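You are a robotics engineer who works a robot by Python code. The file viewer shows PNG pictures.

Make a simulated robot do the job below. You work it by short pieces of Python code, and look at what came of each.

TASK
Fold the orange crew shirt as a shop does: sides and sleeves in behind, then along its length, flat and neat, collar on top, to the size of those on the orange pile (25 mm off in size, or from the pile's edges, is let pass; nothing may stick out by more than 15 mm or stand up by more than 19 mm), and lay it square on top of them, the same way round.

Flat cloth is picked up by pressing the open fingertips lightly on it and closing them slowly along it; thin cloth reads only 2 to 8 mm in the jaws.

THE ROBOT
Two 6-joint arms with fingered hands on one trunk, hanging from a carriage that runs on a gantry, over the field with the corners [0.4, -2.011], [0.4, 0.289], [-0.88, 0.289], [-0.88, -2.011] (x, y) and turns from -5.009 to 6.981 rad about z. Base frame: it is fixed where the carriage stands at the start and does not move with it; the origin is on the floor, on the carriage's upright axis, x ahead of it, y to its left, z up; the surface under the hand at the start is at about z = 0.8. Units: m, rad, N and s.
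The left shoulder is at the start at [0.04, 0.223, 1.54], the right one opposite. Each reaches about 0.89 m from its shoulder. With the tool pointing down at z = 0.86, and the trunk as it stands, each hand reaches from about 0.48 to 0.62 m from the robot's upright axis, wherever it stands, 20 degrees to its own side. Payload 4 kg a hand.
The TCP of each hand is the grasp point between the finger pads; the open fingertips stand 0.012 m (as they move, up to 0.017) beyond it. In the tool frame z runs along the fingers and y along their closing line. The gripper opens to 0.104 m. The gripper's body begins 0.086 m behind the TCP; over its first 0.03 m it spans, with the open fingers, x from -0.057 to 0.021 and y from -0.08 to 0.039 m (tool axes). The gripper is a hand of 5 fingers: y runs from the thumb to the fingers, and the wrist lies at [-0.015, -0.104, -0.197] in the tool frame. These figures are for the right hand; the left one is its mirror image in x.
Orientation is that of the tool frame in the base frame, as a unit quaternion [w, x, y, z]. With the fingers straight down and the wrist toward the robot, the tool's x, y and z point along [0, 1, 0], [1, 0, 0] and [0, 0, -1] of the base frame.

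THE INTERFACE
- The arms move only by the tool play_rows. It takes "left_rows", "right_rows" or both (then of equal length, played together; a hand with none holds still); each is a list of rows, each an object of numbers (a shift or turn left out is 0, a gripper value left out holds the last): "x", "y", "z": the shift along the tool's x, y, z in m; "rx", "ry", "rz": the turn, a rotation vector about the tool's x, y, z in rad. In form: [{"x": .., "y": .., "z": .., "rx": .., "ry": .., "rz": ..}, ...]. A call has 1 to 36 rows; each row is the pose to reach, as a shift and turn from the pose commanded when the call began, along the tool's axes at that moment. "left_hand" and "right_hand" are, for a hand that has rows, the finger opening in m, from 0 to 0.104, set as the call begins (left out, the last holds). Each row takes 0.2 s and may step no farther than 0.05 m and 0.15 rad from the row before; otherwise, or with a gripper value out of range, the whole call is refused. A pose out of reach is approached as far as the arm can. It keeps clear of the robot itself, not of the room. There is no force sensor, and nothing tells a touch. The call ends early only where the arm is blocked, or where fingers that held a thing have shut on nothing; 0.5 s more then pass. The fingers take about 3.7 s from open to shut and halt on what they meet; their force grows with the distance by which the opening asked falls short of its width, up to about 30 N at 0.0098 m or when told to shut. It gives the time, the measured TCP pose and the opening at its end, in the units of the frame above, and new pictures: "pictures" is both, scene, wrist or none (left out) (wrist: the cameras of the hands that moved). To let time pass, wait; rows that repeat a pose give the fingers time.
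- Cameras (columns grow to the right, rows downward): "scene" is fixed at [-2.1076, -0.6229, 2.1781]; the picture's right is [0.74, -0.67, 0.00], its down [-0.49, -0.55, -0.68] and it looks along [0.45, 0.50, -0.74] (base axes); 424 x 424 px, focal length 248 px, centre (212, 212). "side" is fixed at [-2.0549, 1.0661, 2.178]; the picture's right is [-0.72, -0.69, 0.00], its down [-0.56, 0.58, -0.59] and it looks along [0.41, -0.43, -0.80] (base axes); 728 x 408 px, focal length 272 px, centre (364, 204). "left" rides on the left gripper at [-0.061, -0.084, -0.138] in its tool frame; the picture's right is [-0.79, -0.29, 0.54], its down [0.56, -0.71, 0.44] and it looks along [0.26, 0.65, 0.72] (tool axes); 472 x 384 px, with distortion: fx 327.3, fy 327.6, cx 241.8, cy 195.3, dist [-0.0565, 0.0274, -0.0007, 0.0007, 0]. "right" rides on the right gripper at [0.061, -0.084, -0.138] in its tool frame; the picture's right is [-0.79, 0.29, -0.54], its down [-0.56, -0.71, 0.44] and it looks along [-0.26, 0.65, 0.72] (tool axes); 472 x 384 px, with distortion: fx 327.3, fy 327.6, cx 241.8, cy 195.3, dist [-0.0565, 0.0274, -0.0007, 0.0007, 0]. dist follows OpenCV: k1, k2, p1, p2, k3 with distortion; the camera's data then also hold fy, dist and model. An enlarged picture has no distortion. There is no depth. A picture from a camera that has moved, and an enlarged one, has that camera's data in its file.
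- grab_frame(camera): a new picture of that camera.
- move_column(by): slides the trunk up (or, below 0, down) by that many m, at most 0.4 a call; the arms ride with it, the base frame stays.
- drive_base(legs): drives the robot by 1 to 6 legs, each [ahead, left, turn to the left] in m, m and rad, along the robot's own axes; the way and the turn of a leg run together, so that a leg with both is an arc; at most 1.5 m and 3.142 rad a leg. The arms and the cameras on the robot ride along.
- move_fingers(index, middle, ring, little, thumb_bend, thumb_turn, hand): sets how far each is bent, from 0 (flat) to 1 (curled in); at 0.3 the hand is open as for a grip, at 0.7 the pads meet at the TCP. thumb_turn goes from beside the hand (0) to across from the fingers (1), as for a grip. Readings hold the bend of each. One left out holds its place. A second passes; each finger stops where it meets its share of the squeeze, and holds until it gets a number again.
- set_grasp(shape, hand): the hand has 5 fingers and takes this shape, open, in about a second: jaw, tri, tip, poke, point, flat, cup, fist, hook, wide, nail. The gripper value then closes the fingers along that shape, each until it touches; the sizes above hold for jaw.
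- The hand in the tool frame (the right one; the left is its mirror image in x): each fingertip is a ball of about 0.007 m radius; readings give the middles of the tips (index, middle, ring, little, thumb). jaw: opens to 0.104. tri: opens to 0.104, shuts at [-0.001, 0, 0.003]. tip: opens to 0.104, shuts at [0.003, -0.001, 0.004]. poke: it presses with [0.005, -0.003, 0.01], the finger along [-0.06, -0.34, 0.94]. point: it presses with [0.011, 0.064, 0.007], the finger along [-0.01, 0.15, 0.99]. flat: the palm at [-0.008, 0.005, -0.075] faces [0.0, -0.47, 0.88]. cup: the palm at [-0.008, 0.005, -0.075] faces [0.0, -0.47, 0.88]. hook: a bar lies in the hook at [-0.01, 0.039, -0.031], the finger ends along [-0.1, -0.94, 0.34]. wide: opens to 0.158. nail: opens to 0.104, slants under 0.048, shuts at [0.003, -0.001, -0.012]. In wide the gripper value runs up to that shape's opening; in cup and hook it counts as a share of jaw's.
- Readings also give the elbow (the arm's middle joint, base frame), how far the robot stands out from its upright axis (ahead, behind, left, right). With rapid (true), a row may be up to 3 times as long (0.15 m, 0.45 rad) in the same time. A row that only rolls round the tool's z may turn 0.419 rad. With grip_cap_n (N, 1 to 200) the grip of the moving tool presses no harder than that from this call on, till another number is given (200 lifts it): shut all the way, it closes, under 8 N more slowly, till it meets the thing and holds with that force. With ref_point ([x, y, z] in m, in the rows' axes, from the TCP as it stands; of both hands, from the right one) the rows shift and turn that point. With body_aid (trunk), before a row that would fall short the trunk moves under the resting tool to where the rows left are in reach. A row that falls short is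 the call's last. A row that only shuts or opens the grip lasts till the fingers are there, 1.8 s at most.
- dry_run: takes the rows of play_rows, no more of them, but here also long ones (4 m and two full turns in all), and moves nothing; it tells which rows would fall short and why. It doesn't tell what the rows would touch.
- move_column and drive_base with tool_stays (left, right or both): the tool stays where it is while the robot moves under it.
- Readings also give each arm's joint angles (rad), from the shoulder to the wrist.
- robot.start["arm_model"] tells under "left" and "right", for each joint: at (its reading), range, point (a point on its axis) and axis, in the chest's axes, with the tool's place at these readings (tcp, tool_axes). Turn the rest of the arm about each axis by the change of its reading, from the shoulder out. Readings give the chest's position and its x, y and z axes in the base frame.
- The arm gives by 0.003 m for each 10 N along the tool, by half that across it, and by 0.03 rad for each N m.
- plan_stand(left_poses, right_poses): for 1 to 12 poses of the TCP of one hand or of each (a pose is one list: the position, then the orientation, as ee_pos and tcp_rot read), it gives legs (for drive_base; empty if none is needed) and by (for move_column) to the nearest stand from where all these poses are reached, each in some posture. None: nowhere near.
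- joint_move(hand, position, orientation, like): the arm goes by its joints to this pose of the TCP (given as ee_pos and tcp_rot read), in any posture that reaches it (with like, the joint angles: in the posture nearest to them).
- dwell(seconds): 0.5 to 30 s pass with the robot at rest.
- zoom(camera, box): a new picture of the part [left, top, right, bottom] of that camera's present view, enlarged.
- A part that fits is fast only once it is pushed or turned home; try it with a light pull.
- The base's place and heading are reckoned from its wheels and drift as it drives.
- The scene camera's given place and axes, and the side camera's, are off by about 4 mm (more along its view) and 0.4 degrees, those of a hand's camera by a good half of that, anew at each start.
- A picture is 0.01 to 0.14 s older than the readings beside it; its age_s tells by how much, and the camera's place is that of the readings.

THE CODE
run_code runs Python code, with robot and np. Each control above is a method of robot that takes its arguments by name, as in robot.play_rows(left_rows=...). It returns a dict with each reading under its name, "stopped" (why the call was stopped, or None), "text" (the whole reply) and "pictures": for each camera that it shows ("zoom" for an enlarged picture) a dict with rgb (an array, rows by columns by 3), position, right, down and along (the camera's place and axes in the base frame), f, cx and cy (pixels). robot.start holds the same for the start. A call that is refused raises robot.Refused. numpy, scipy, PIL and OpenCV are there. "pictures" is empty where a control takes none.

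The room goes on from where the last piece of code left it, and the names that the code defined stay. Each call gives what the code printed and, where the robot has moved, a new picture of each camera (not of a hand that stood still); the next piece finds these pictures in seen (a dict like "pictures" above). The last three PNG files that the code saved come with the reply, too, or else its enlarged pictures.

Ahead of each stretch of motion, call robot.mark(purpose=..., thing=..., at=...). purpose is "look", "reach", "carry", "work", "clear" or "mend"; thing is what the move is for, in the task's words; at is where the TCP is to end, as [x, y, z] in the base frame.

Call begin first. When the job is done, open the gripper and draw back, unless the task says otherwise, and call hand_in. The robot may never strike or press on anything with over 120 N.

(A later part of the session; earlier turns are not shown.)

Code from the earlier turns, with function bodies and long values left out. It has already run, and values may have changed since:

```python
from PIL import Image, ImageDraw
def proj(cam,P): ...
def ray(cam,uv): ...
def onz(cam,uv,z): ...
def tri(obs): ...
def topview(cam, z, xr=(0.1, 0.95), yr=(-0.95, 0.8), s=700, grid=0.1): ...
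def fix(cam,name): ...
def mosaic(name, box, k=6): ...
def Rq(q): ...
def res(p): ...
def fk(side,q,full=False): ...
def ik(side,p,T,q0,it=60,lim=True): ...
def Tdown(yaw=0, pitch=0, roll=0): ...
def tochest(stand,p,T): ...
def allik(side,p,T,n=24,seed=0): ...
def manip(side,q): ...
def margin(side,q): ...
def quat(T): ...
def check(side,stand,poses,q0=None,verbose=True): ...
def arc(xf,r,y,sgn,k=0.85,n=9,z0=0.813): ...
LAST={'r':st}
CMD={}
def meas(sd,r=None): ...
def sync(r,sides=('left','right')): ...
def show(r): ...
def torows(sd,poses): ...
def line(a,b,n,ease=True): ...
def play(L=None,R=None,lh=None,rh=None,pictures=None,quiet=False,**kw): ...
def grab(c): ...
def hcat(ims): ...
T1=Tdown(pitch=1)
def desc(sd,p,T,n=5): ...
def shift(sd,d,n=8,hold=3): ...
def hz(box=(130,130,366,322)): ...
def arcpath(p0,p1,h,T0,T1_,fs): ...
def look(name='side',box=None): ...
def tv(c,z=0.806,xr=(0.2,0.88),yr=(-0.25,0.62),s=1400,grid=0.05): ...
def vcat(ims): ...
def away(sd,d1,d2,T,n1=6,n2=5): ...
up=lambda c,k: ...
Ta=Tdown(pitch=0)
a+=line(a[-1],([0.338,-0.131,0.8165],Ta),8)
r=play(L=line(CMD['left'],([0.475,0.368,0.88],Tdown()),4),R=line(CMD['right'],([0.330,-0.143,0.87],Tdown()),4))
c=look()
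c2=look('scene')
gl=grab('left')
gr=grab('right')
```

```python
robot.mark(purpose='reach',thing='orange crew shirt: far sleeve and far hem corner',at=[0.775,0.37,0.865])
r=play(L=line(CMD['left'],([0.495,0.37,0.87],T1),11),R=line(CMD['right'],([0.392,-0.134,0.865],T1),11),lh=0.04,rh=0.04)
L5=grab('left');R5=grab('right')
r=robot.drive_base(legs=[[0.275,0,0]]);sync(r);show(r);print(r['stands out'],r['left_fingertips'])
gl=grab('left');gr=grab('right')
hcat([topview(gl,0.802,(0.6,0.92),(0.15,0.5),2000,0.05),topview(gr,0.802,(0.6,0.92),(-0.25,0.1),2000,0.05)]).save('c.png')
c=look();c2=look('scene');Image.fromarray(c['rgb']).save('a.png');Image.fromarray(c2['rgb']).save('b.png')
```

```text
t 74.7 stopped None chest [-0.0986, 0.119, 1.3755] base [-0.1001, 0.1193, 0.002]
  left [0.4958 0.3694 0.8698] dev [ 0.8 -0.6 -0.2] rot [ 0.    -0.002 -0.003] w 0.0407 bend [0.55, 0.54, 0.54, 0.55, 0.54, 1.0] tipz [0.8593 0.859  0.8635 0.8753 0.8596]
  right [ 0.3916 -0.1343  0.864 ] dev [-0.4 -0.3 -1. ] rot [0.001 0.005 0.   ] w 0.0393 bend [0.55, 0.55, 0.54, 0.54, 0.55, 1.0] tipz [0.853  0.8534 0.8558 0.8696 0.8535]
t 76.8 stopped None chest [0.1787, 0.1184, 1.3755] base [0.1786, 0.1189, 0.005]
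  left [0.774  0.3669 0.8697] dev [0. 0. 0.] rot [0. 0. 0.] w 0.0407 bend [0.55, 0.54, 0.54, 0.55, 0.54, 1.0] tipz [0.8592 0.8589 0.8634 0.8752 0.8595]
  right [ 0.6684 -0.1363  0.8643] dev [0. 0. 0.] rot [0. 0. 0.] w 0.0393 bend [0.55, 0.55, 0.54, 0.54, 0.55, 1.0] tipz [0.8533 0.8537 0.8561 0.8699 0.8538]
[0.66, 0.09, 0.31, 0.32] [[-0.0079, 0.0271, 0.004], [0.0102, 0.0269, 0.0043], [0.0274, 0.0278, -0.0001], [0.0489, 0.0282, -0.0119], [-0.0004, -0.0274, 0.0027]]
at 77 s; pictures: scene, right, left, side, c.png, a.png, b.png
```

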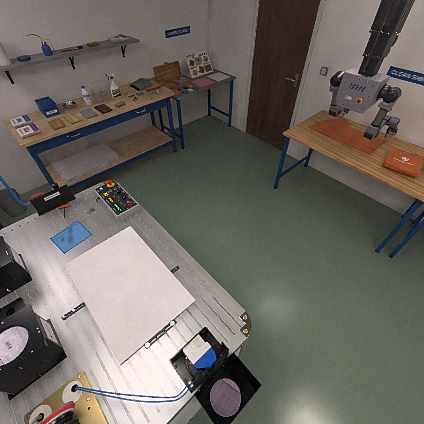

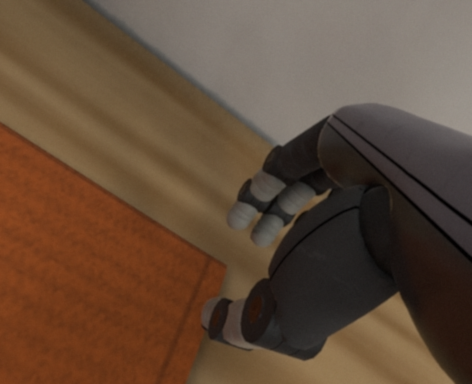

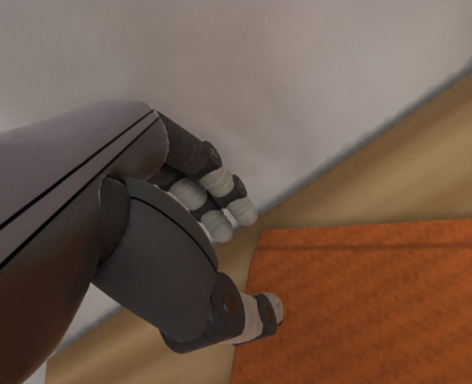

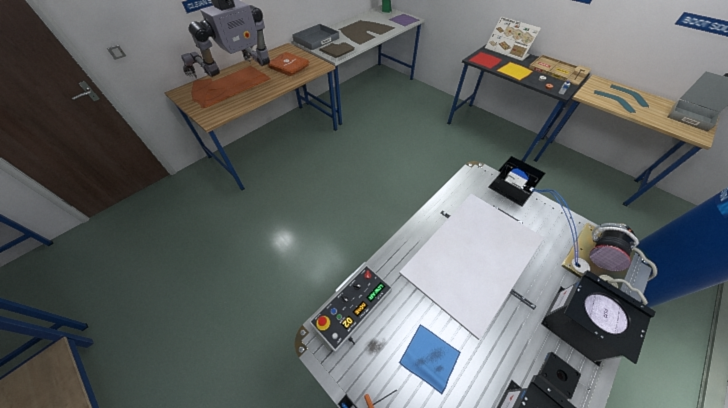

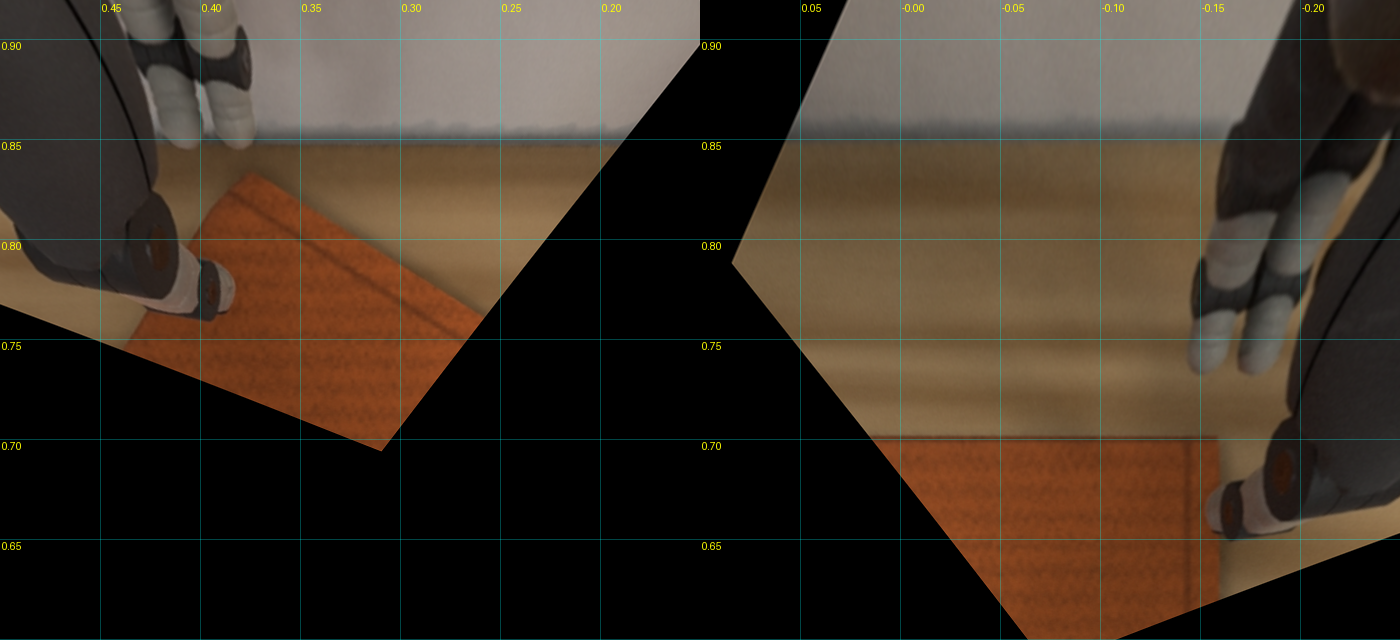

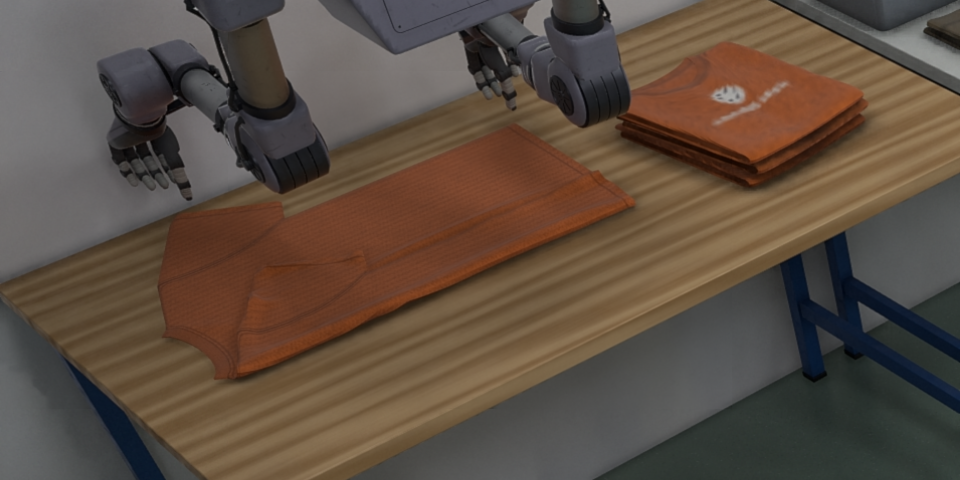

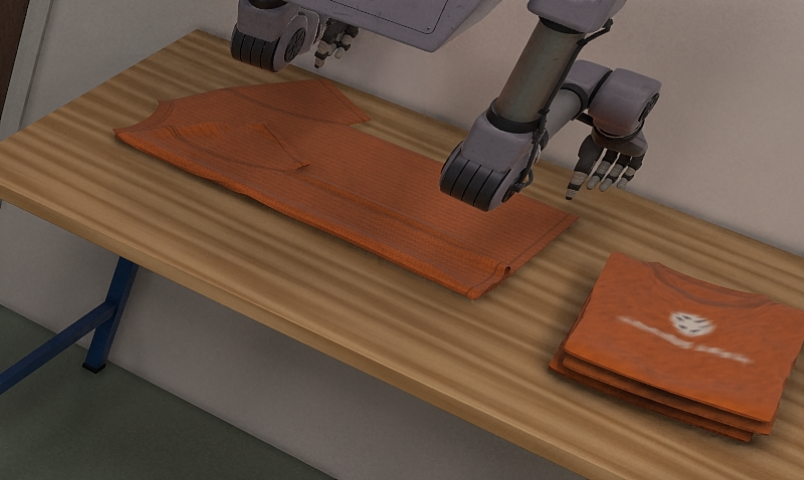

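```python
robot.mark(purpose='reach',thing='orange crew shirt: pinch far sleeve and far hem corner',at=[0.762,0.372,0.811])
r=play(L=desc('left',[0.778,0.372,0.811],T1,4),R=desc('right',[0.668,-0.137,0.8118],T1,4))
r=play(L=shift('left',[-0.016,0,0],7,3),R=shift('right',[-0.011,0,0],7,3),lh=0,rh=0)
print(r['left_fingertips'],r['right_fingertips'])
hz()
```

```text
t 78.5 stopped None chest [0.1791, 0.1184, 1.3757] base [0.1791, 0.1189, 0.005]
  left [0.7791 0.3721 0.8125] dev [1.1 0.1 1.5] rot [-0.     0.     0.003] w 0.0409 bend [0.55, 0.55, 0.54, 0.55, 0.54, 1.0] tipz [0.802  0.8017 0.8061 0.8179 0.8023]
  right [ 0.6688 -0.137   0.814 ] dev [0.8 0.  2.2] rot [ 0.001  0.008 -0.003] w 0.04 bend [0.55, 0.55, 0.54, 0.54, 0.55, 1.0] tipz [0.8029 0.8034 0.8057 0.8195 0.8044]
t 81.0 stopped None chest [0.1794, 0.1184, 1.3755] base [0.1791, 0.1189, 0.005]
  left [0.7641 0.3717 0.8134] dev [ 2.1 -0.3  2.4] rot [-0.    -0.005  0.003] w 0.0 bend [0.69, 0.71, 0.72, 0.72, 0.7, 1.0] tipz [0.8019 0.8017 0.8053 0.8184 0.8025]
  right [ 0.6587 -0.137   0.8142] dev [1.7 0.  2.4] rot [ 0.001  0.002 -0.003] w 0.0 bend [0.7, 0.71, 0.72, 0.72, 0.69, 1.0] tipz [0.8032 0.8038 0.8077 0.8193 0.8039]
[[-0.0049, 0.0033, 0.0046], [0.0103, 0.0018, 0.0047], [0.026, -0.0005, 0.0011], [0.0424, 0.0013, -0.012], [0.0013, -0.0101, 0.0037]] [[0.0059, 0.0024, 0.004], [-0.0103, 0.0038, 0.0034], [-0.0257, -0.0006, -0.0005], [-0.0428, 0.0021, -0.0121], [-0.0003, -0.0097, 0.0031]]
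at 82 s; pictures: scene, right, left, side, h.png
```

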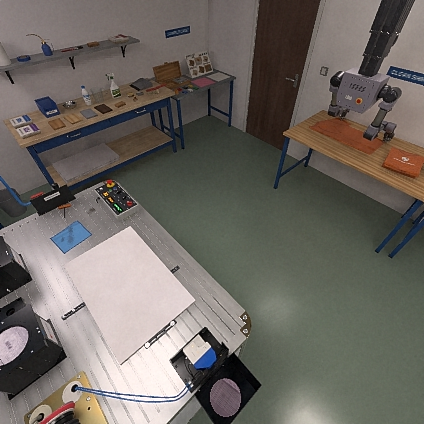

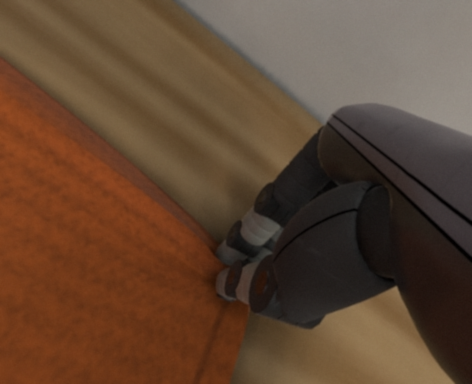

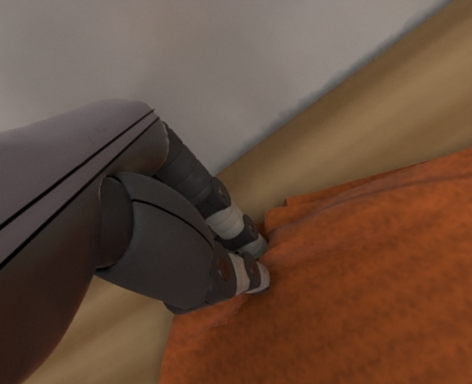

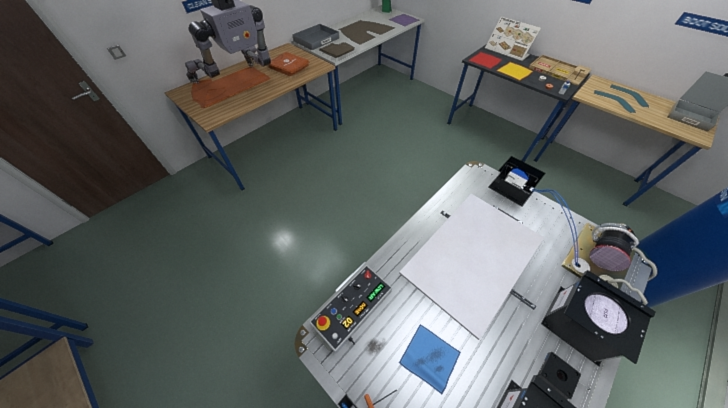

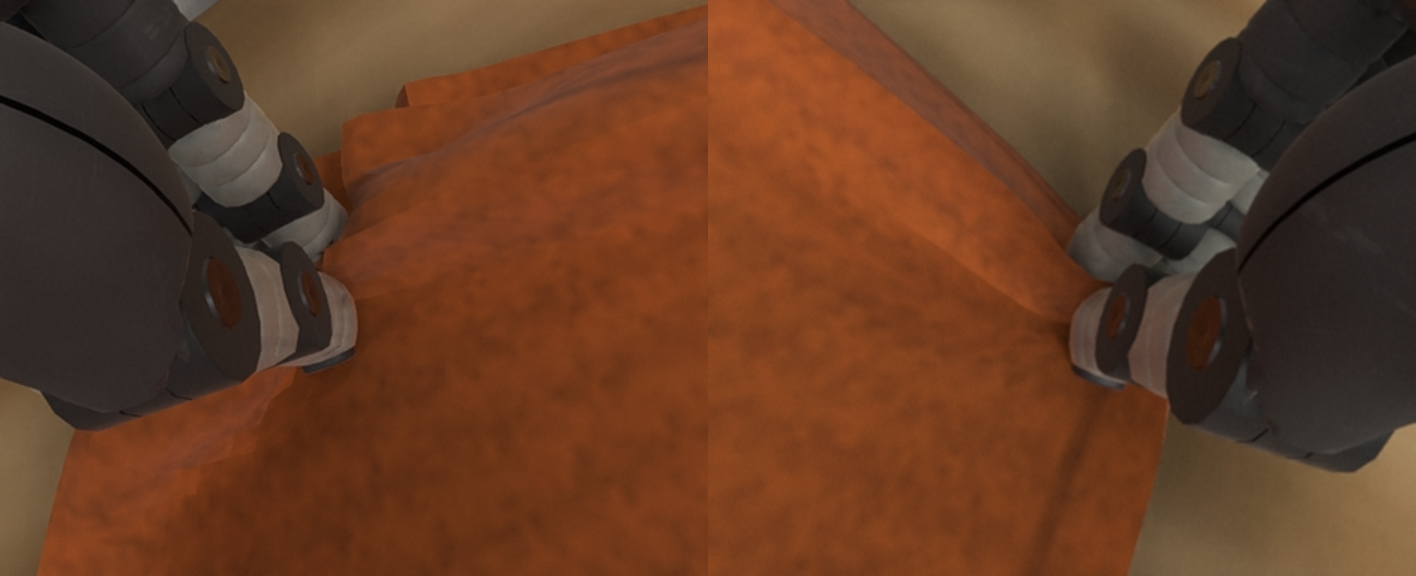

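```python
robot.mark(purpose='work',thing='orange crew shirt: fold the far side and sleeve in',at=[0.47,0.372,0.83])
Tf=Tdown(pitch=15)
aL=(CMD['left'][0].copy(),[0.478,0.372,0.838],0.112,T1,Tf);aR=(CMD['right'][0].copy(),[0.562,-0.137,0.828],0.038,T1,Tf)
fs=np.linspace(0,np.pi,21)[1:]
stand2=(0.179,0.1184,0.005,1.3755)
for sd,a_ in(('left',aL),('right',aR)):
    o=check(sd,stand2,arcpath(*a_,fs),verbose=False);print(max(x[0] for x in o),min(x[1] for x in o),min(x[2] for x in o))
r=play(L=arcpath(*aL,fs),R=arcpath(*aR,fs))
gl=grab('left');gr=grab('right')
hcat([topview(gl,0.808,(0.38,0.72),(0.15,0.55),1800,0.05),topview(gr,0.808,(0.38,0.72),(-0.25,0.15),1800,0.05)]).save('c.png')
c=look();c2=look('scene');vcat([Image.fromarray(c['rgb']),Image.fromarray(c2['rgb'])]).save('a.png')
vcat([tv(c,0.81,xr=(0.28,0.72)),tv(c2,0.81,xr=(0.28,0.72))]).save('b.png')
```

```text
3.344947475861991e-06 0.23449140154207226 0.09832808583596171
9.997343978145345e-05 0.3453937788584665 0.11000775249691408
t 88.1 stopped None chest [0.1788, 0.1185, 1.3755] base [0.1791, 0.1189, 0.005]
  left [0.4769 0.3727 0.8383] dev [-1.1  0.7  0.3] rot [-0.    -0.002  0.003] w 0.0 bend [0.68, 0.71, 0.72, 0.72, 0.7, 1.0] tipz [0.8284 0.8272 0.8301 0.8432 0.825 ]
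  right [ 0.5613 -0.1369  0.828 ] dev [-0.7  0.1  0. ] rot [0.003 0.004 0.002] w 0.0 bend [0.7, 0.7, 0.72, 0.72, 0.7, 1.0] tipz [0.8178 0.8173 0.8213 0.8331 0.8156]
at 94 s; pictures: scene, right, left, side, c.png, a.png, b.png
```

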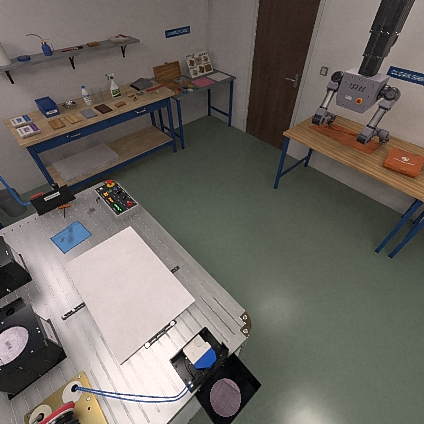

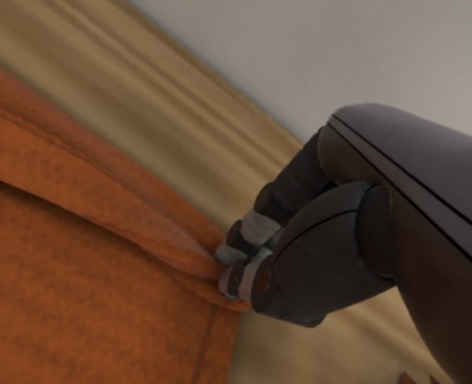

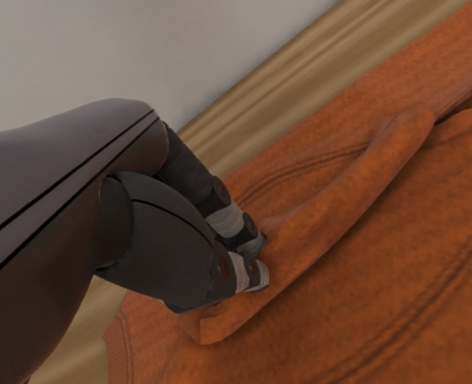

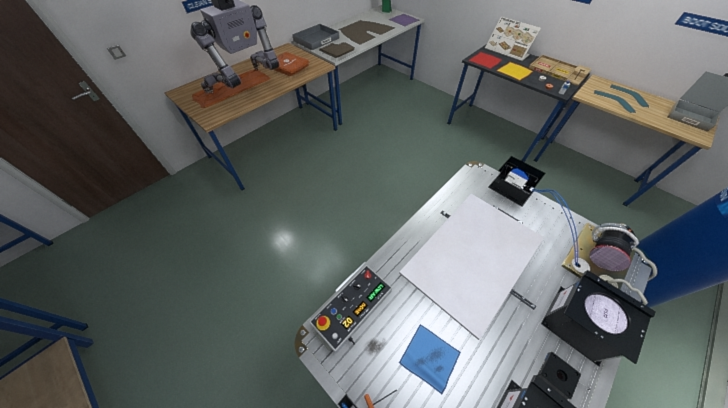

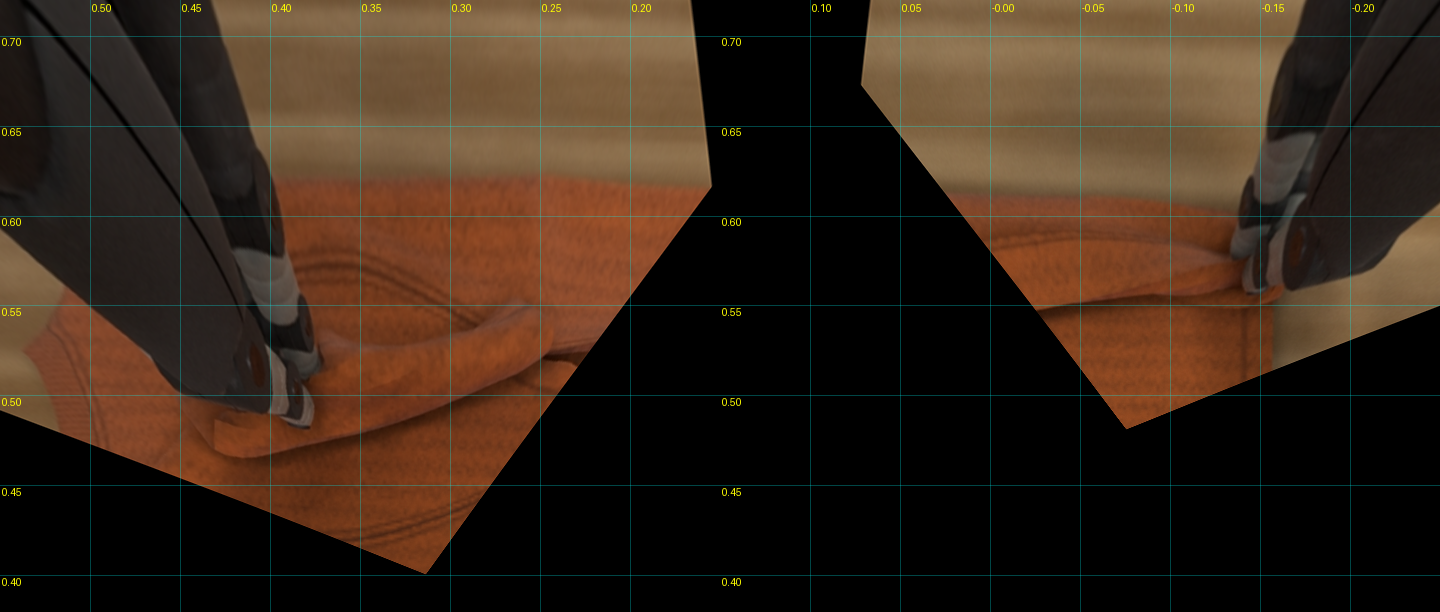

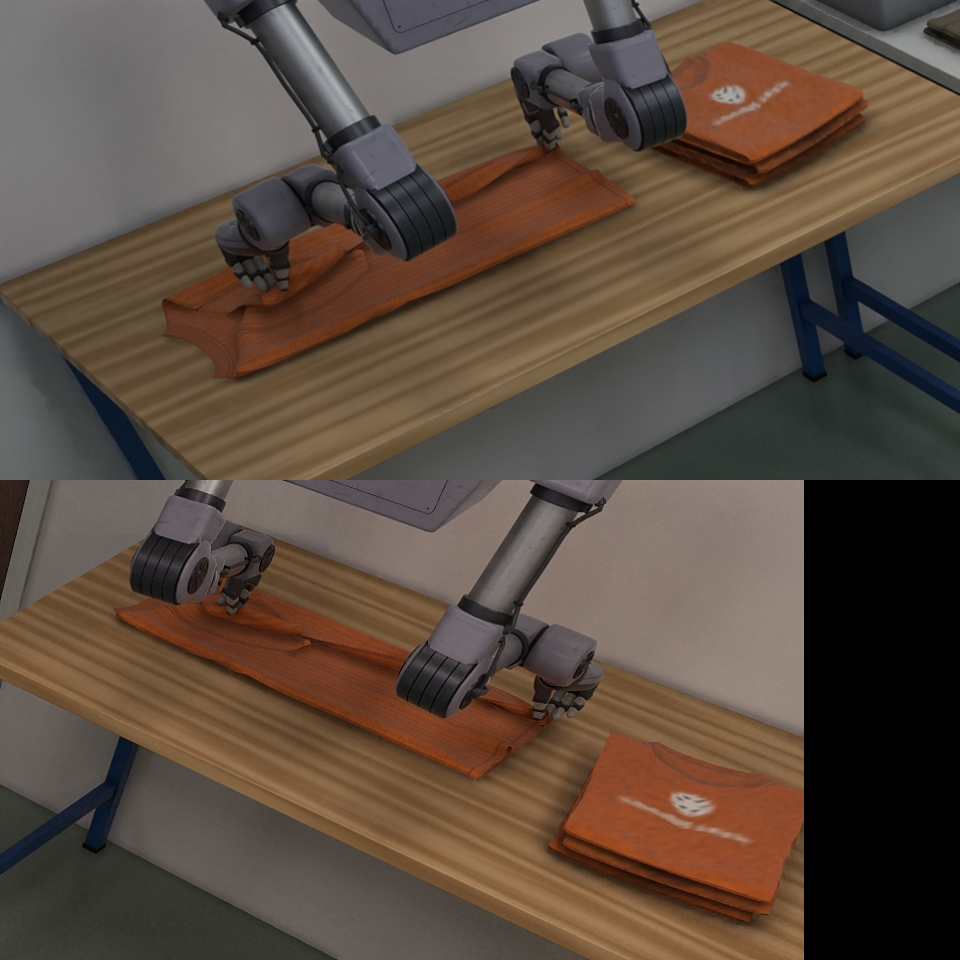

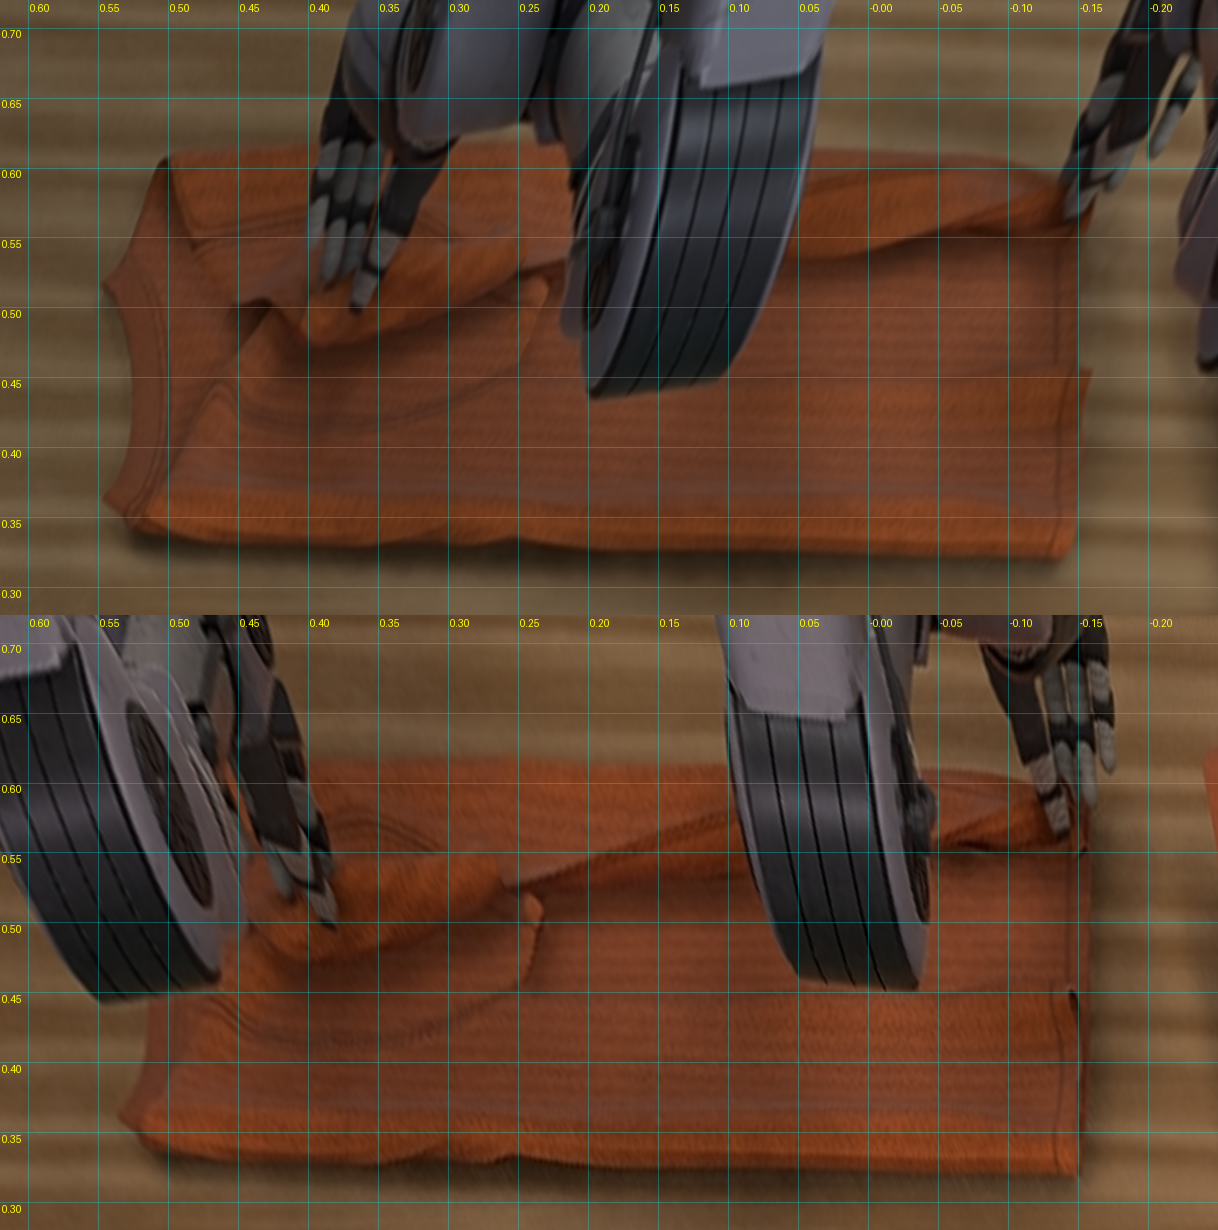

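```python
robot.mark(purpose='work',thing='orange crew shirt: fold the far side and sleeve in',at=[0.443,0.37,0.835])
a=arcpath(CMD['left'][0],[0.443,0.37,0.835],0.008,Tf,Tf,np.linspace(0,np.pi,6)[1:])
r=play(L=a,R=line(CMD['right'],([0.545,-0.139,0.827],Tf),5))
gl=grab('left');gr=grab('right')
hcat([topview(gl,0.808,(0.34,0.68),(0.15,0.55),1800,0.05),topview(gr,0.808,(0.34,0.68),(-0.25,0.15),1800,0.05)]).save('c.png')
c=look();c2=look('scene')
vcat([tv(c,0.81,xr=(0.28,0.68)),tv(c2,0.81,xr=(0.28,0.68))]).save('b.png')
hz()
```

```text
t 96.8 stopped None chest [0.179, 0.1184, 1.3755] base [0.1791, 0.1189, 0.005]
  left [0.4425 0.3705 0.8353] dev [-0.5  0.5  0.3] rot [-0.    -0.002  0.003] w 0.0 bend [0.68, 0.71, 0.72, 0.72, 0.7, 1.0] tipz [0.8248 0.8242 0.8271 0.8402 0.822 ]
  right [ 0.5454 -0.1393  0.8267] dev [ 0.4 -0.3 -0.3] rot [0.001 0.002 0.003] w 0.0 bend [0.7, 0.7, 0.72, 0.72, 0.7, 1.0] tipz [0.8165 0.8161 0.82   0.8319 0.8143]
at 97 s; pictures: scene, right, left, side, c.png, b.png, h.png
```

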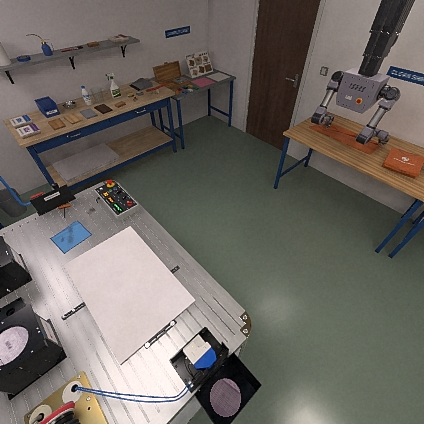

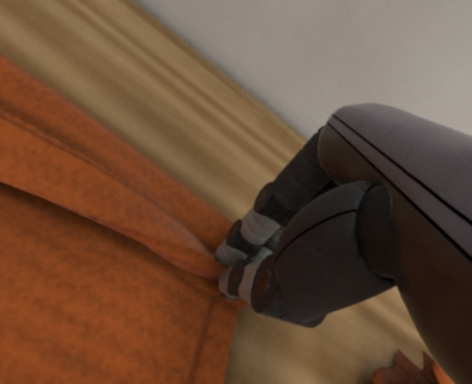

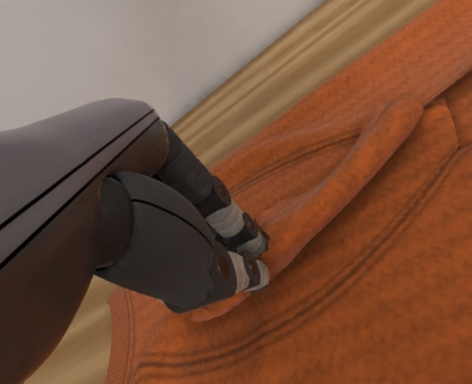

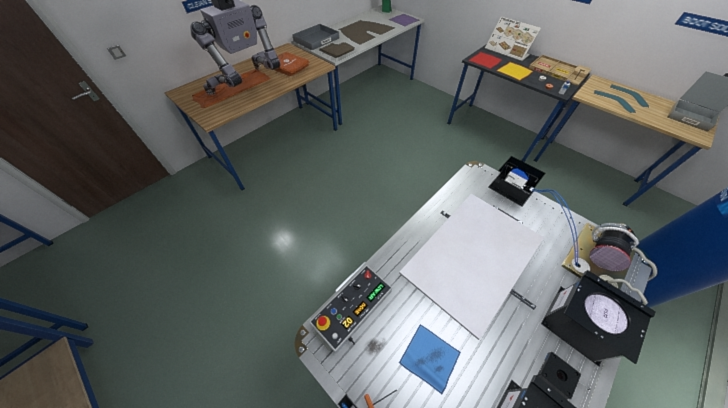

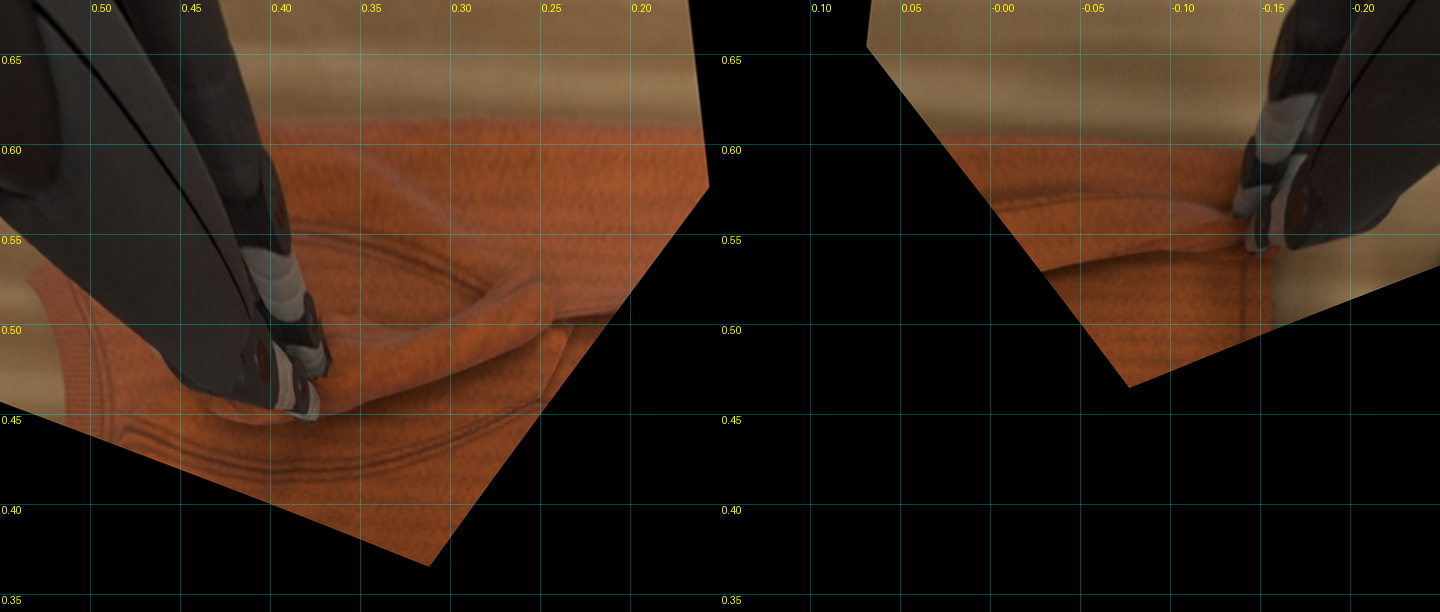

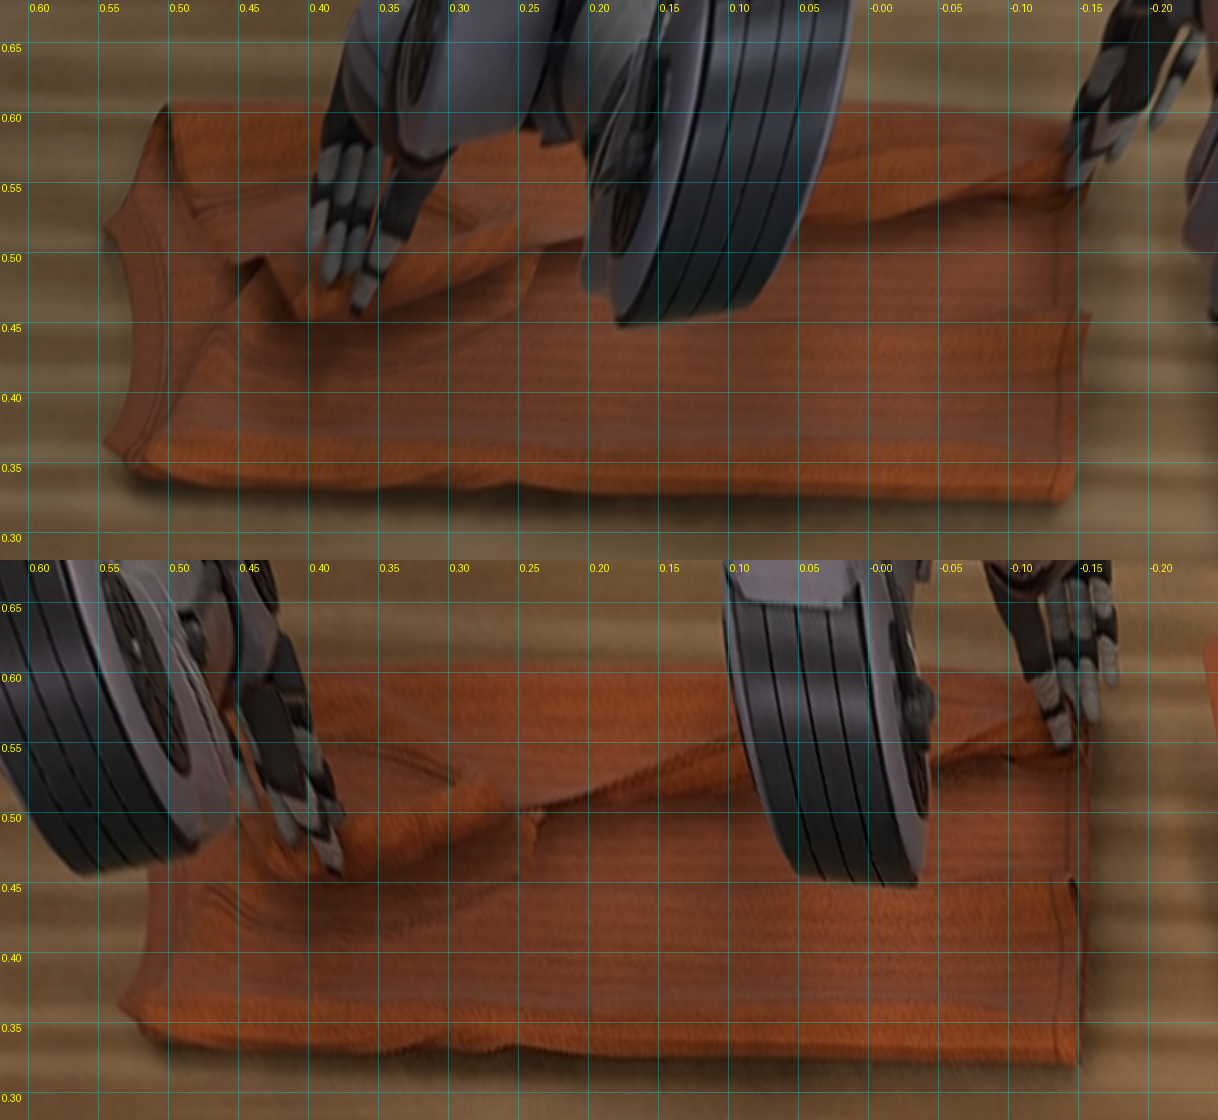

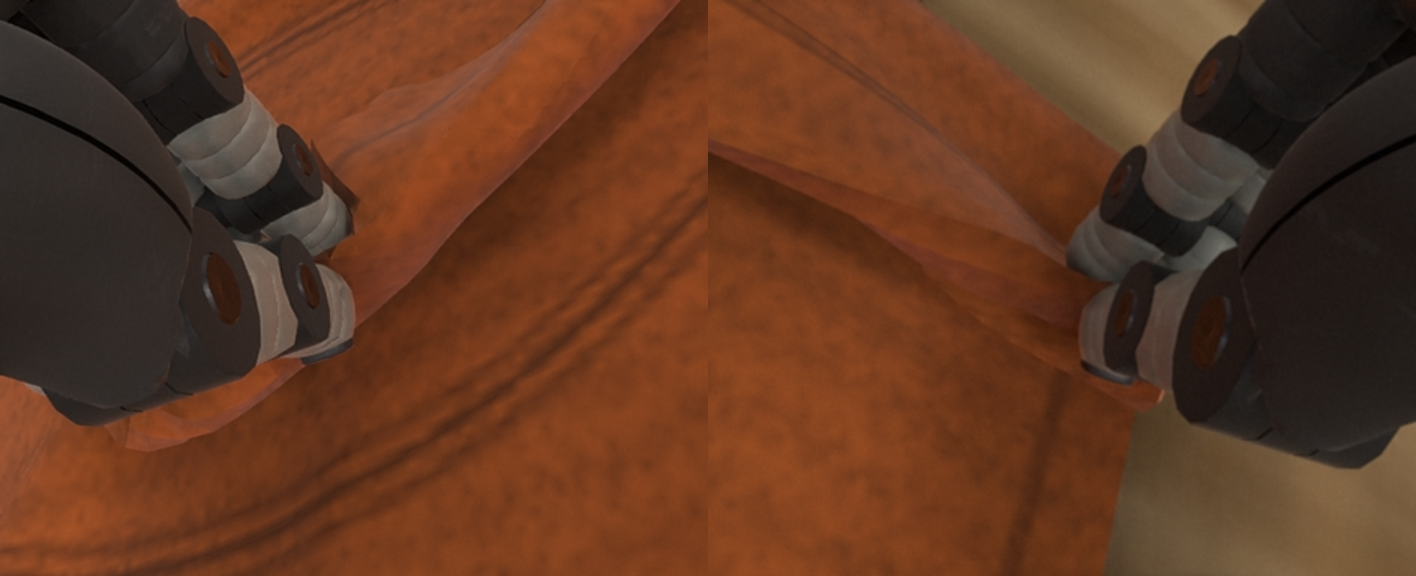

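```python
r=play(L=line(CMD['left'],([0.430,0.37,0.834],Tf),3),R=line(CMD['right'],([0.543,-0.139,0.827],Tf),3),quiet=True)
robot.mark(purpose='clear',thing='orange crew shirt: let go of the far flap',at=[0.47,0.37,0.87])
Tn=Tdown(pitch=0)
a=line(CMD['left'],([0.420,0.37,0.836],Tdown(pitch=5)),6,False);a+=line(a[-1],([0.43,0.37,0.875],Tn),3,False)
b=line(CMD['right'],([0.533,-0.139,0.829],Tdown(pitch=5)),6,False);b+=line(b[-1],([0.533,-0.139,0.865],Tn),3,False)
r=play(L=a,R=b,lh=0.035,rh=0.035)
def report(z=0.809,xr=(0.28,0.68),yr=(-0.25,0.62)):
    global gl,gr,c,c2
    gl=grab('left');gr=grab('right')
    hcat([topview(gl,z,xr,(0.15,0.55),1800,0.05),topview(gr,z,xr,(-0.25,0.15),1800,0.05)]).save('c.png')
    c=look();c2=look('scene');vcat([up(c,1).resize((1440,720),Image.BICUBIC),up(c2,1).resize((1206,720),Image.BICUBIC)]).save('a.png')
    vcat([tv(c,z,xr,yr),tv(c2,z,xr,yr)]).save('b.png')
report()
```

```text
t 101.3 stopped None chest [0.1789, 0.1183, 1.3755] base [0.1791, 0.1189, 0.005]
  left [0.4292 0.3701 0.875 ] dev [-0.8  0.1  0. ] rot [ 0. -0.  0.] w 0.0352 bend [0.56, 0.56, 0.56, 0.57, 0.57, 1.0] tipz [0.8637 0.864  0.8682 0.8801 0.8646]
  right [ 0.5324 -0.1382  0.8654] dev [-0.6  0.8  0.4] rot [ 0.    -0.     0.003] w 0.0368 bend [0.57, 0.57, 0.56, 0.57, 0.55, 1.0] tipz [0.8542 0.8553 0.8587 0.8706 0.8553]
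at 101 s; pictures: scene, right, left, side, c.png, a.png, b.png
```

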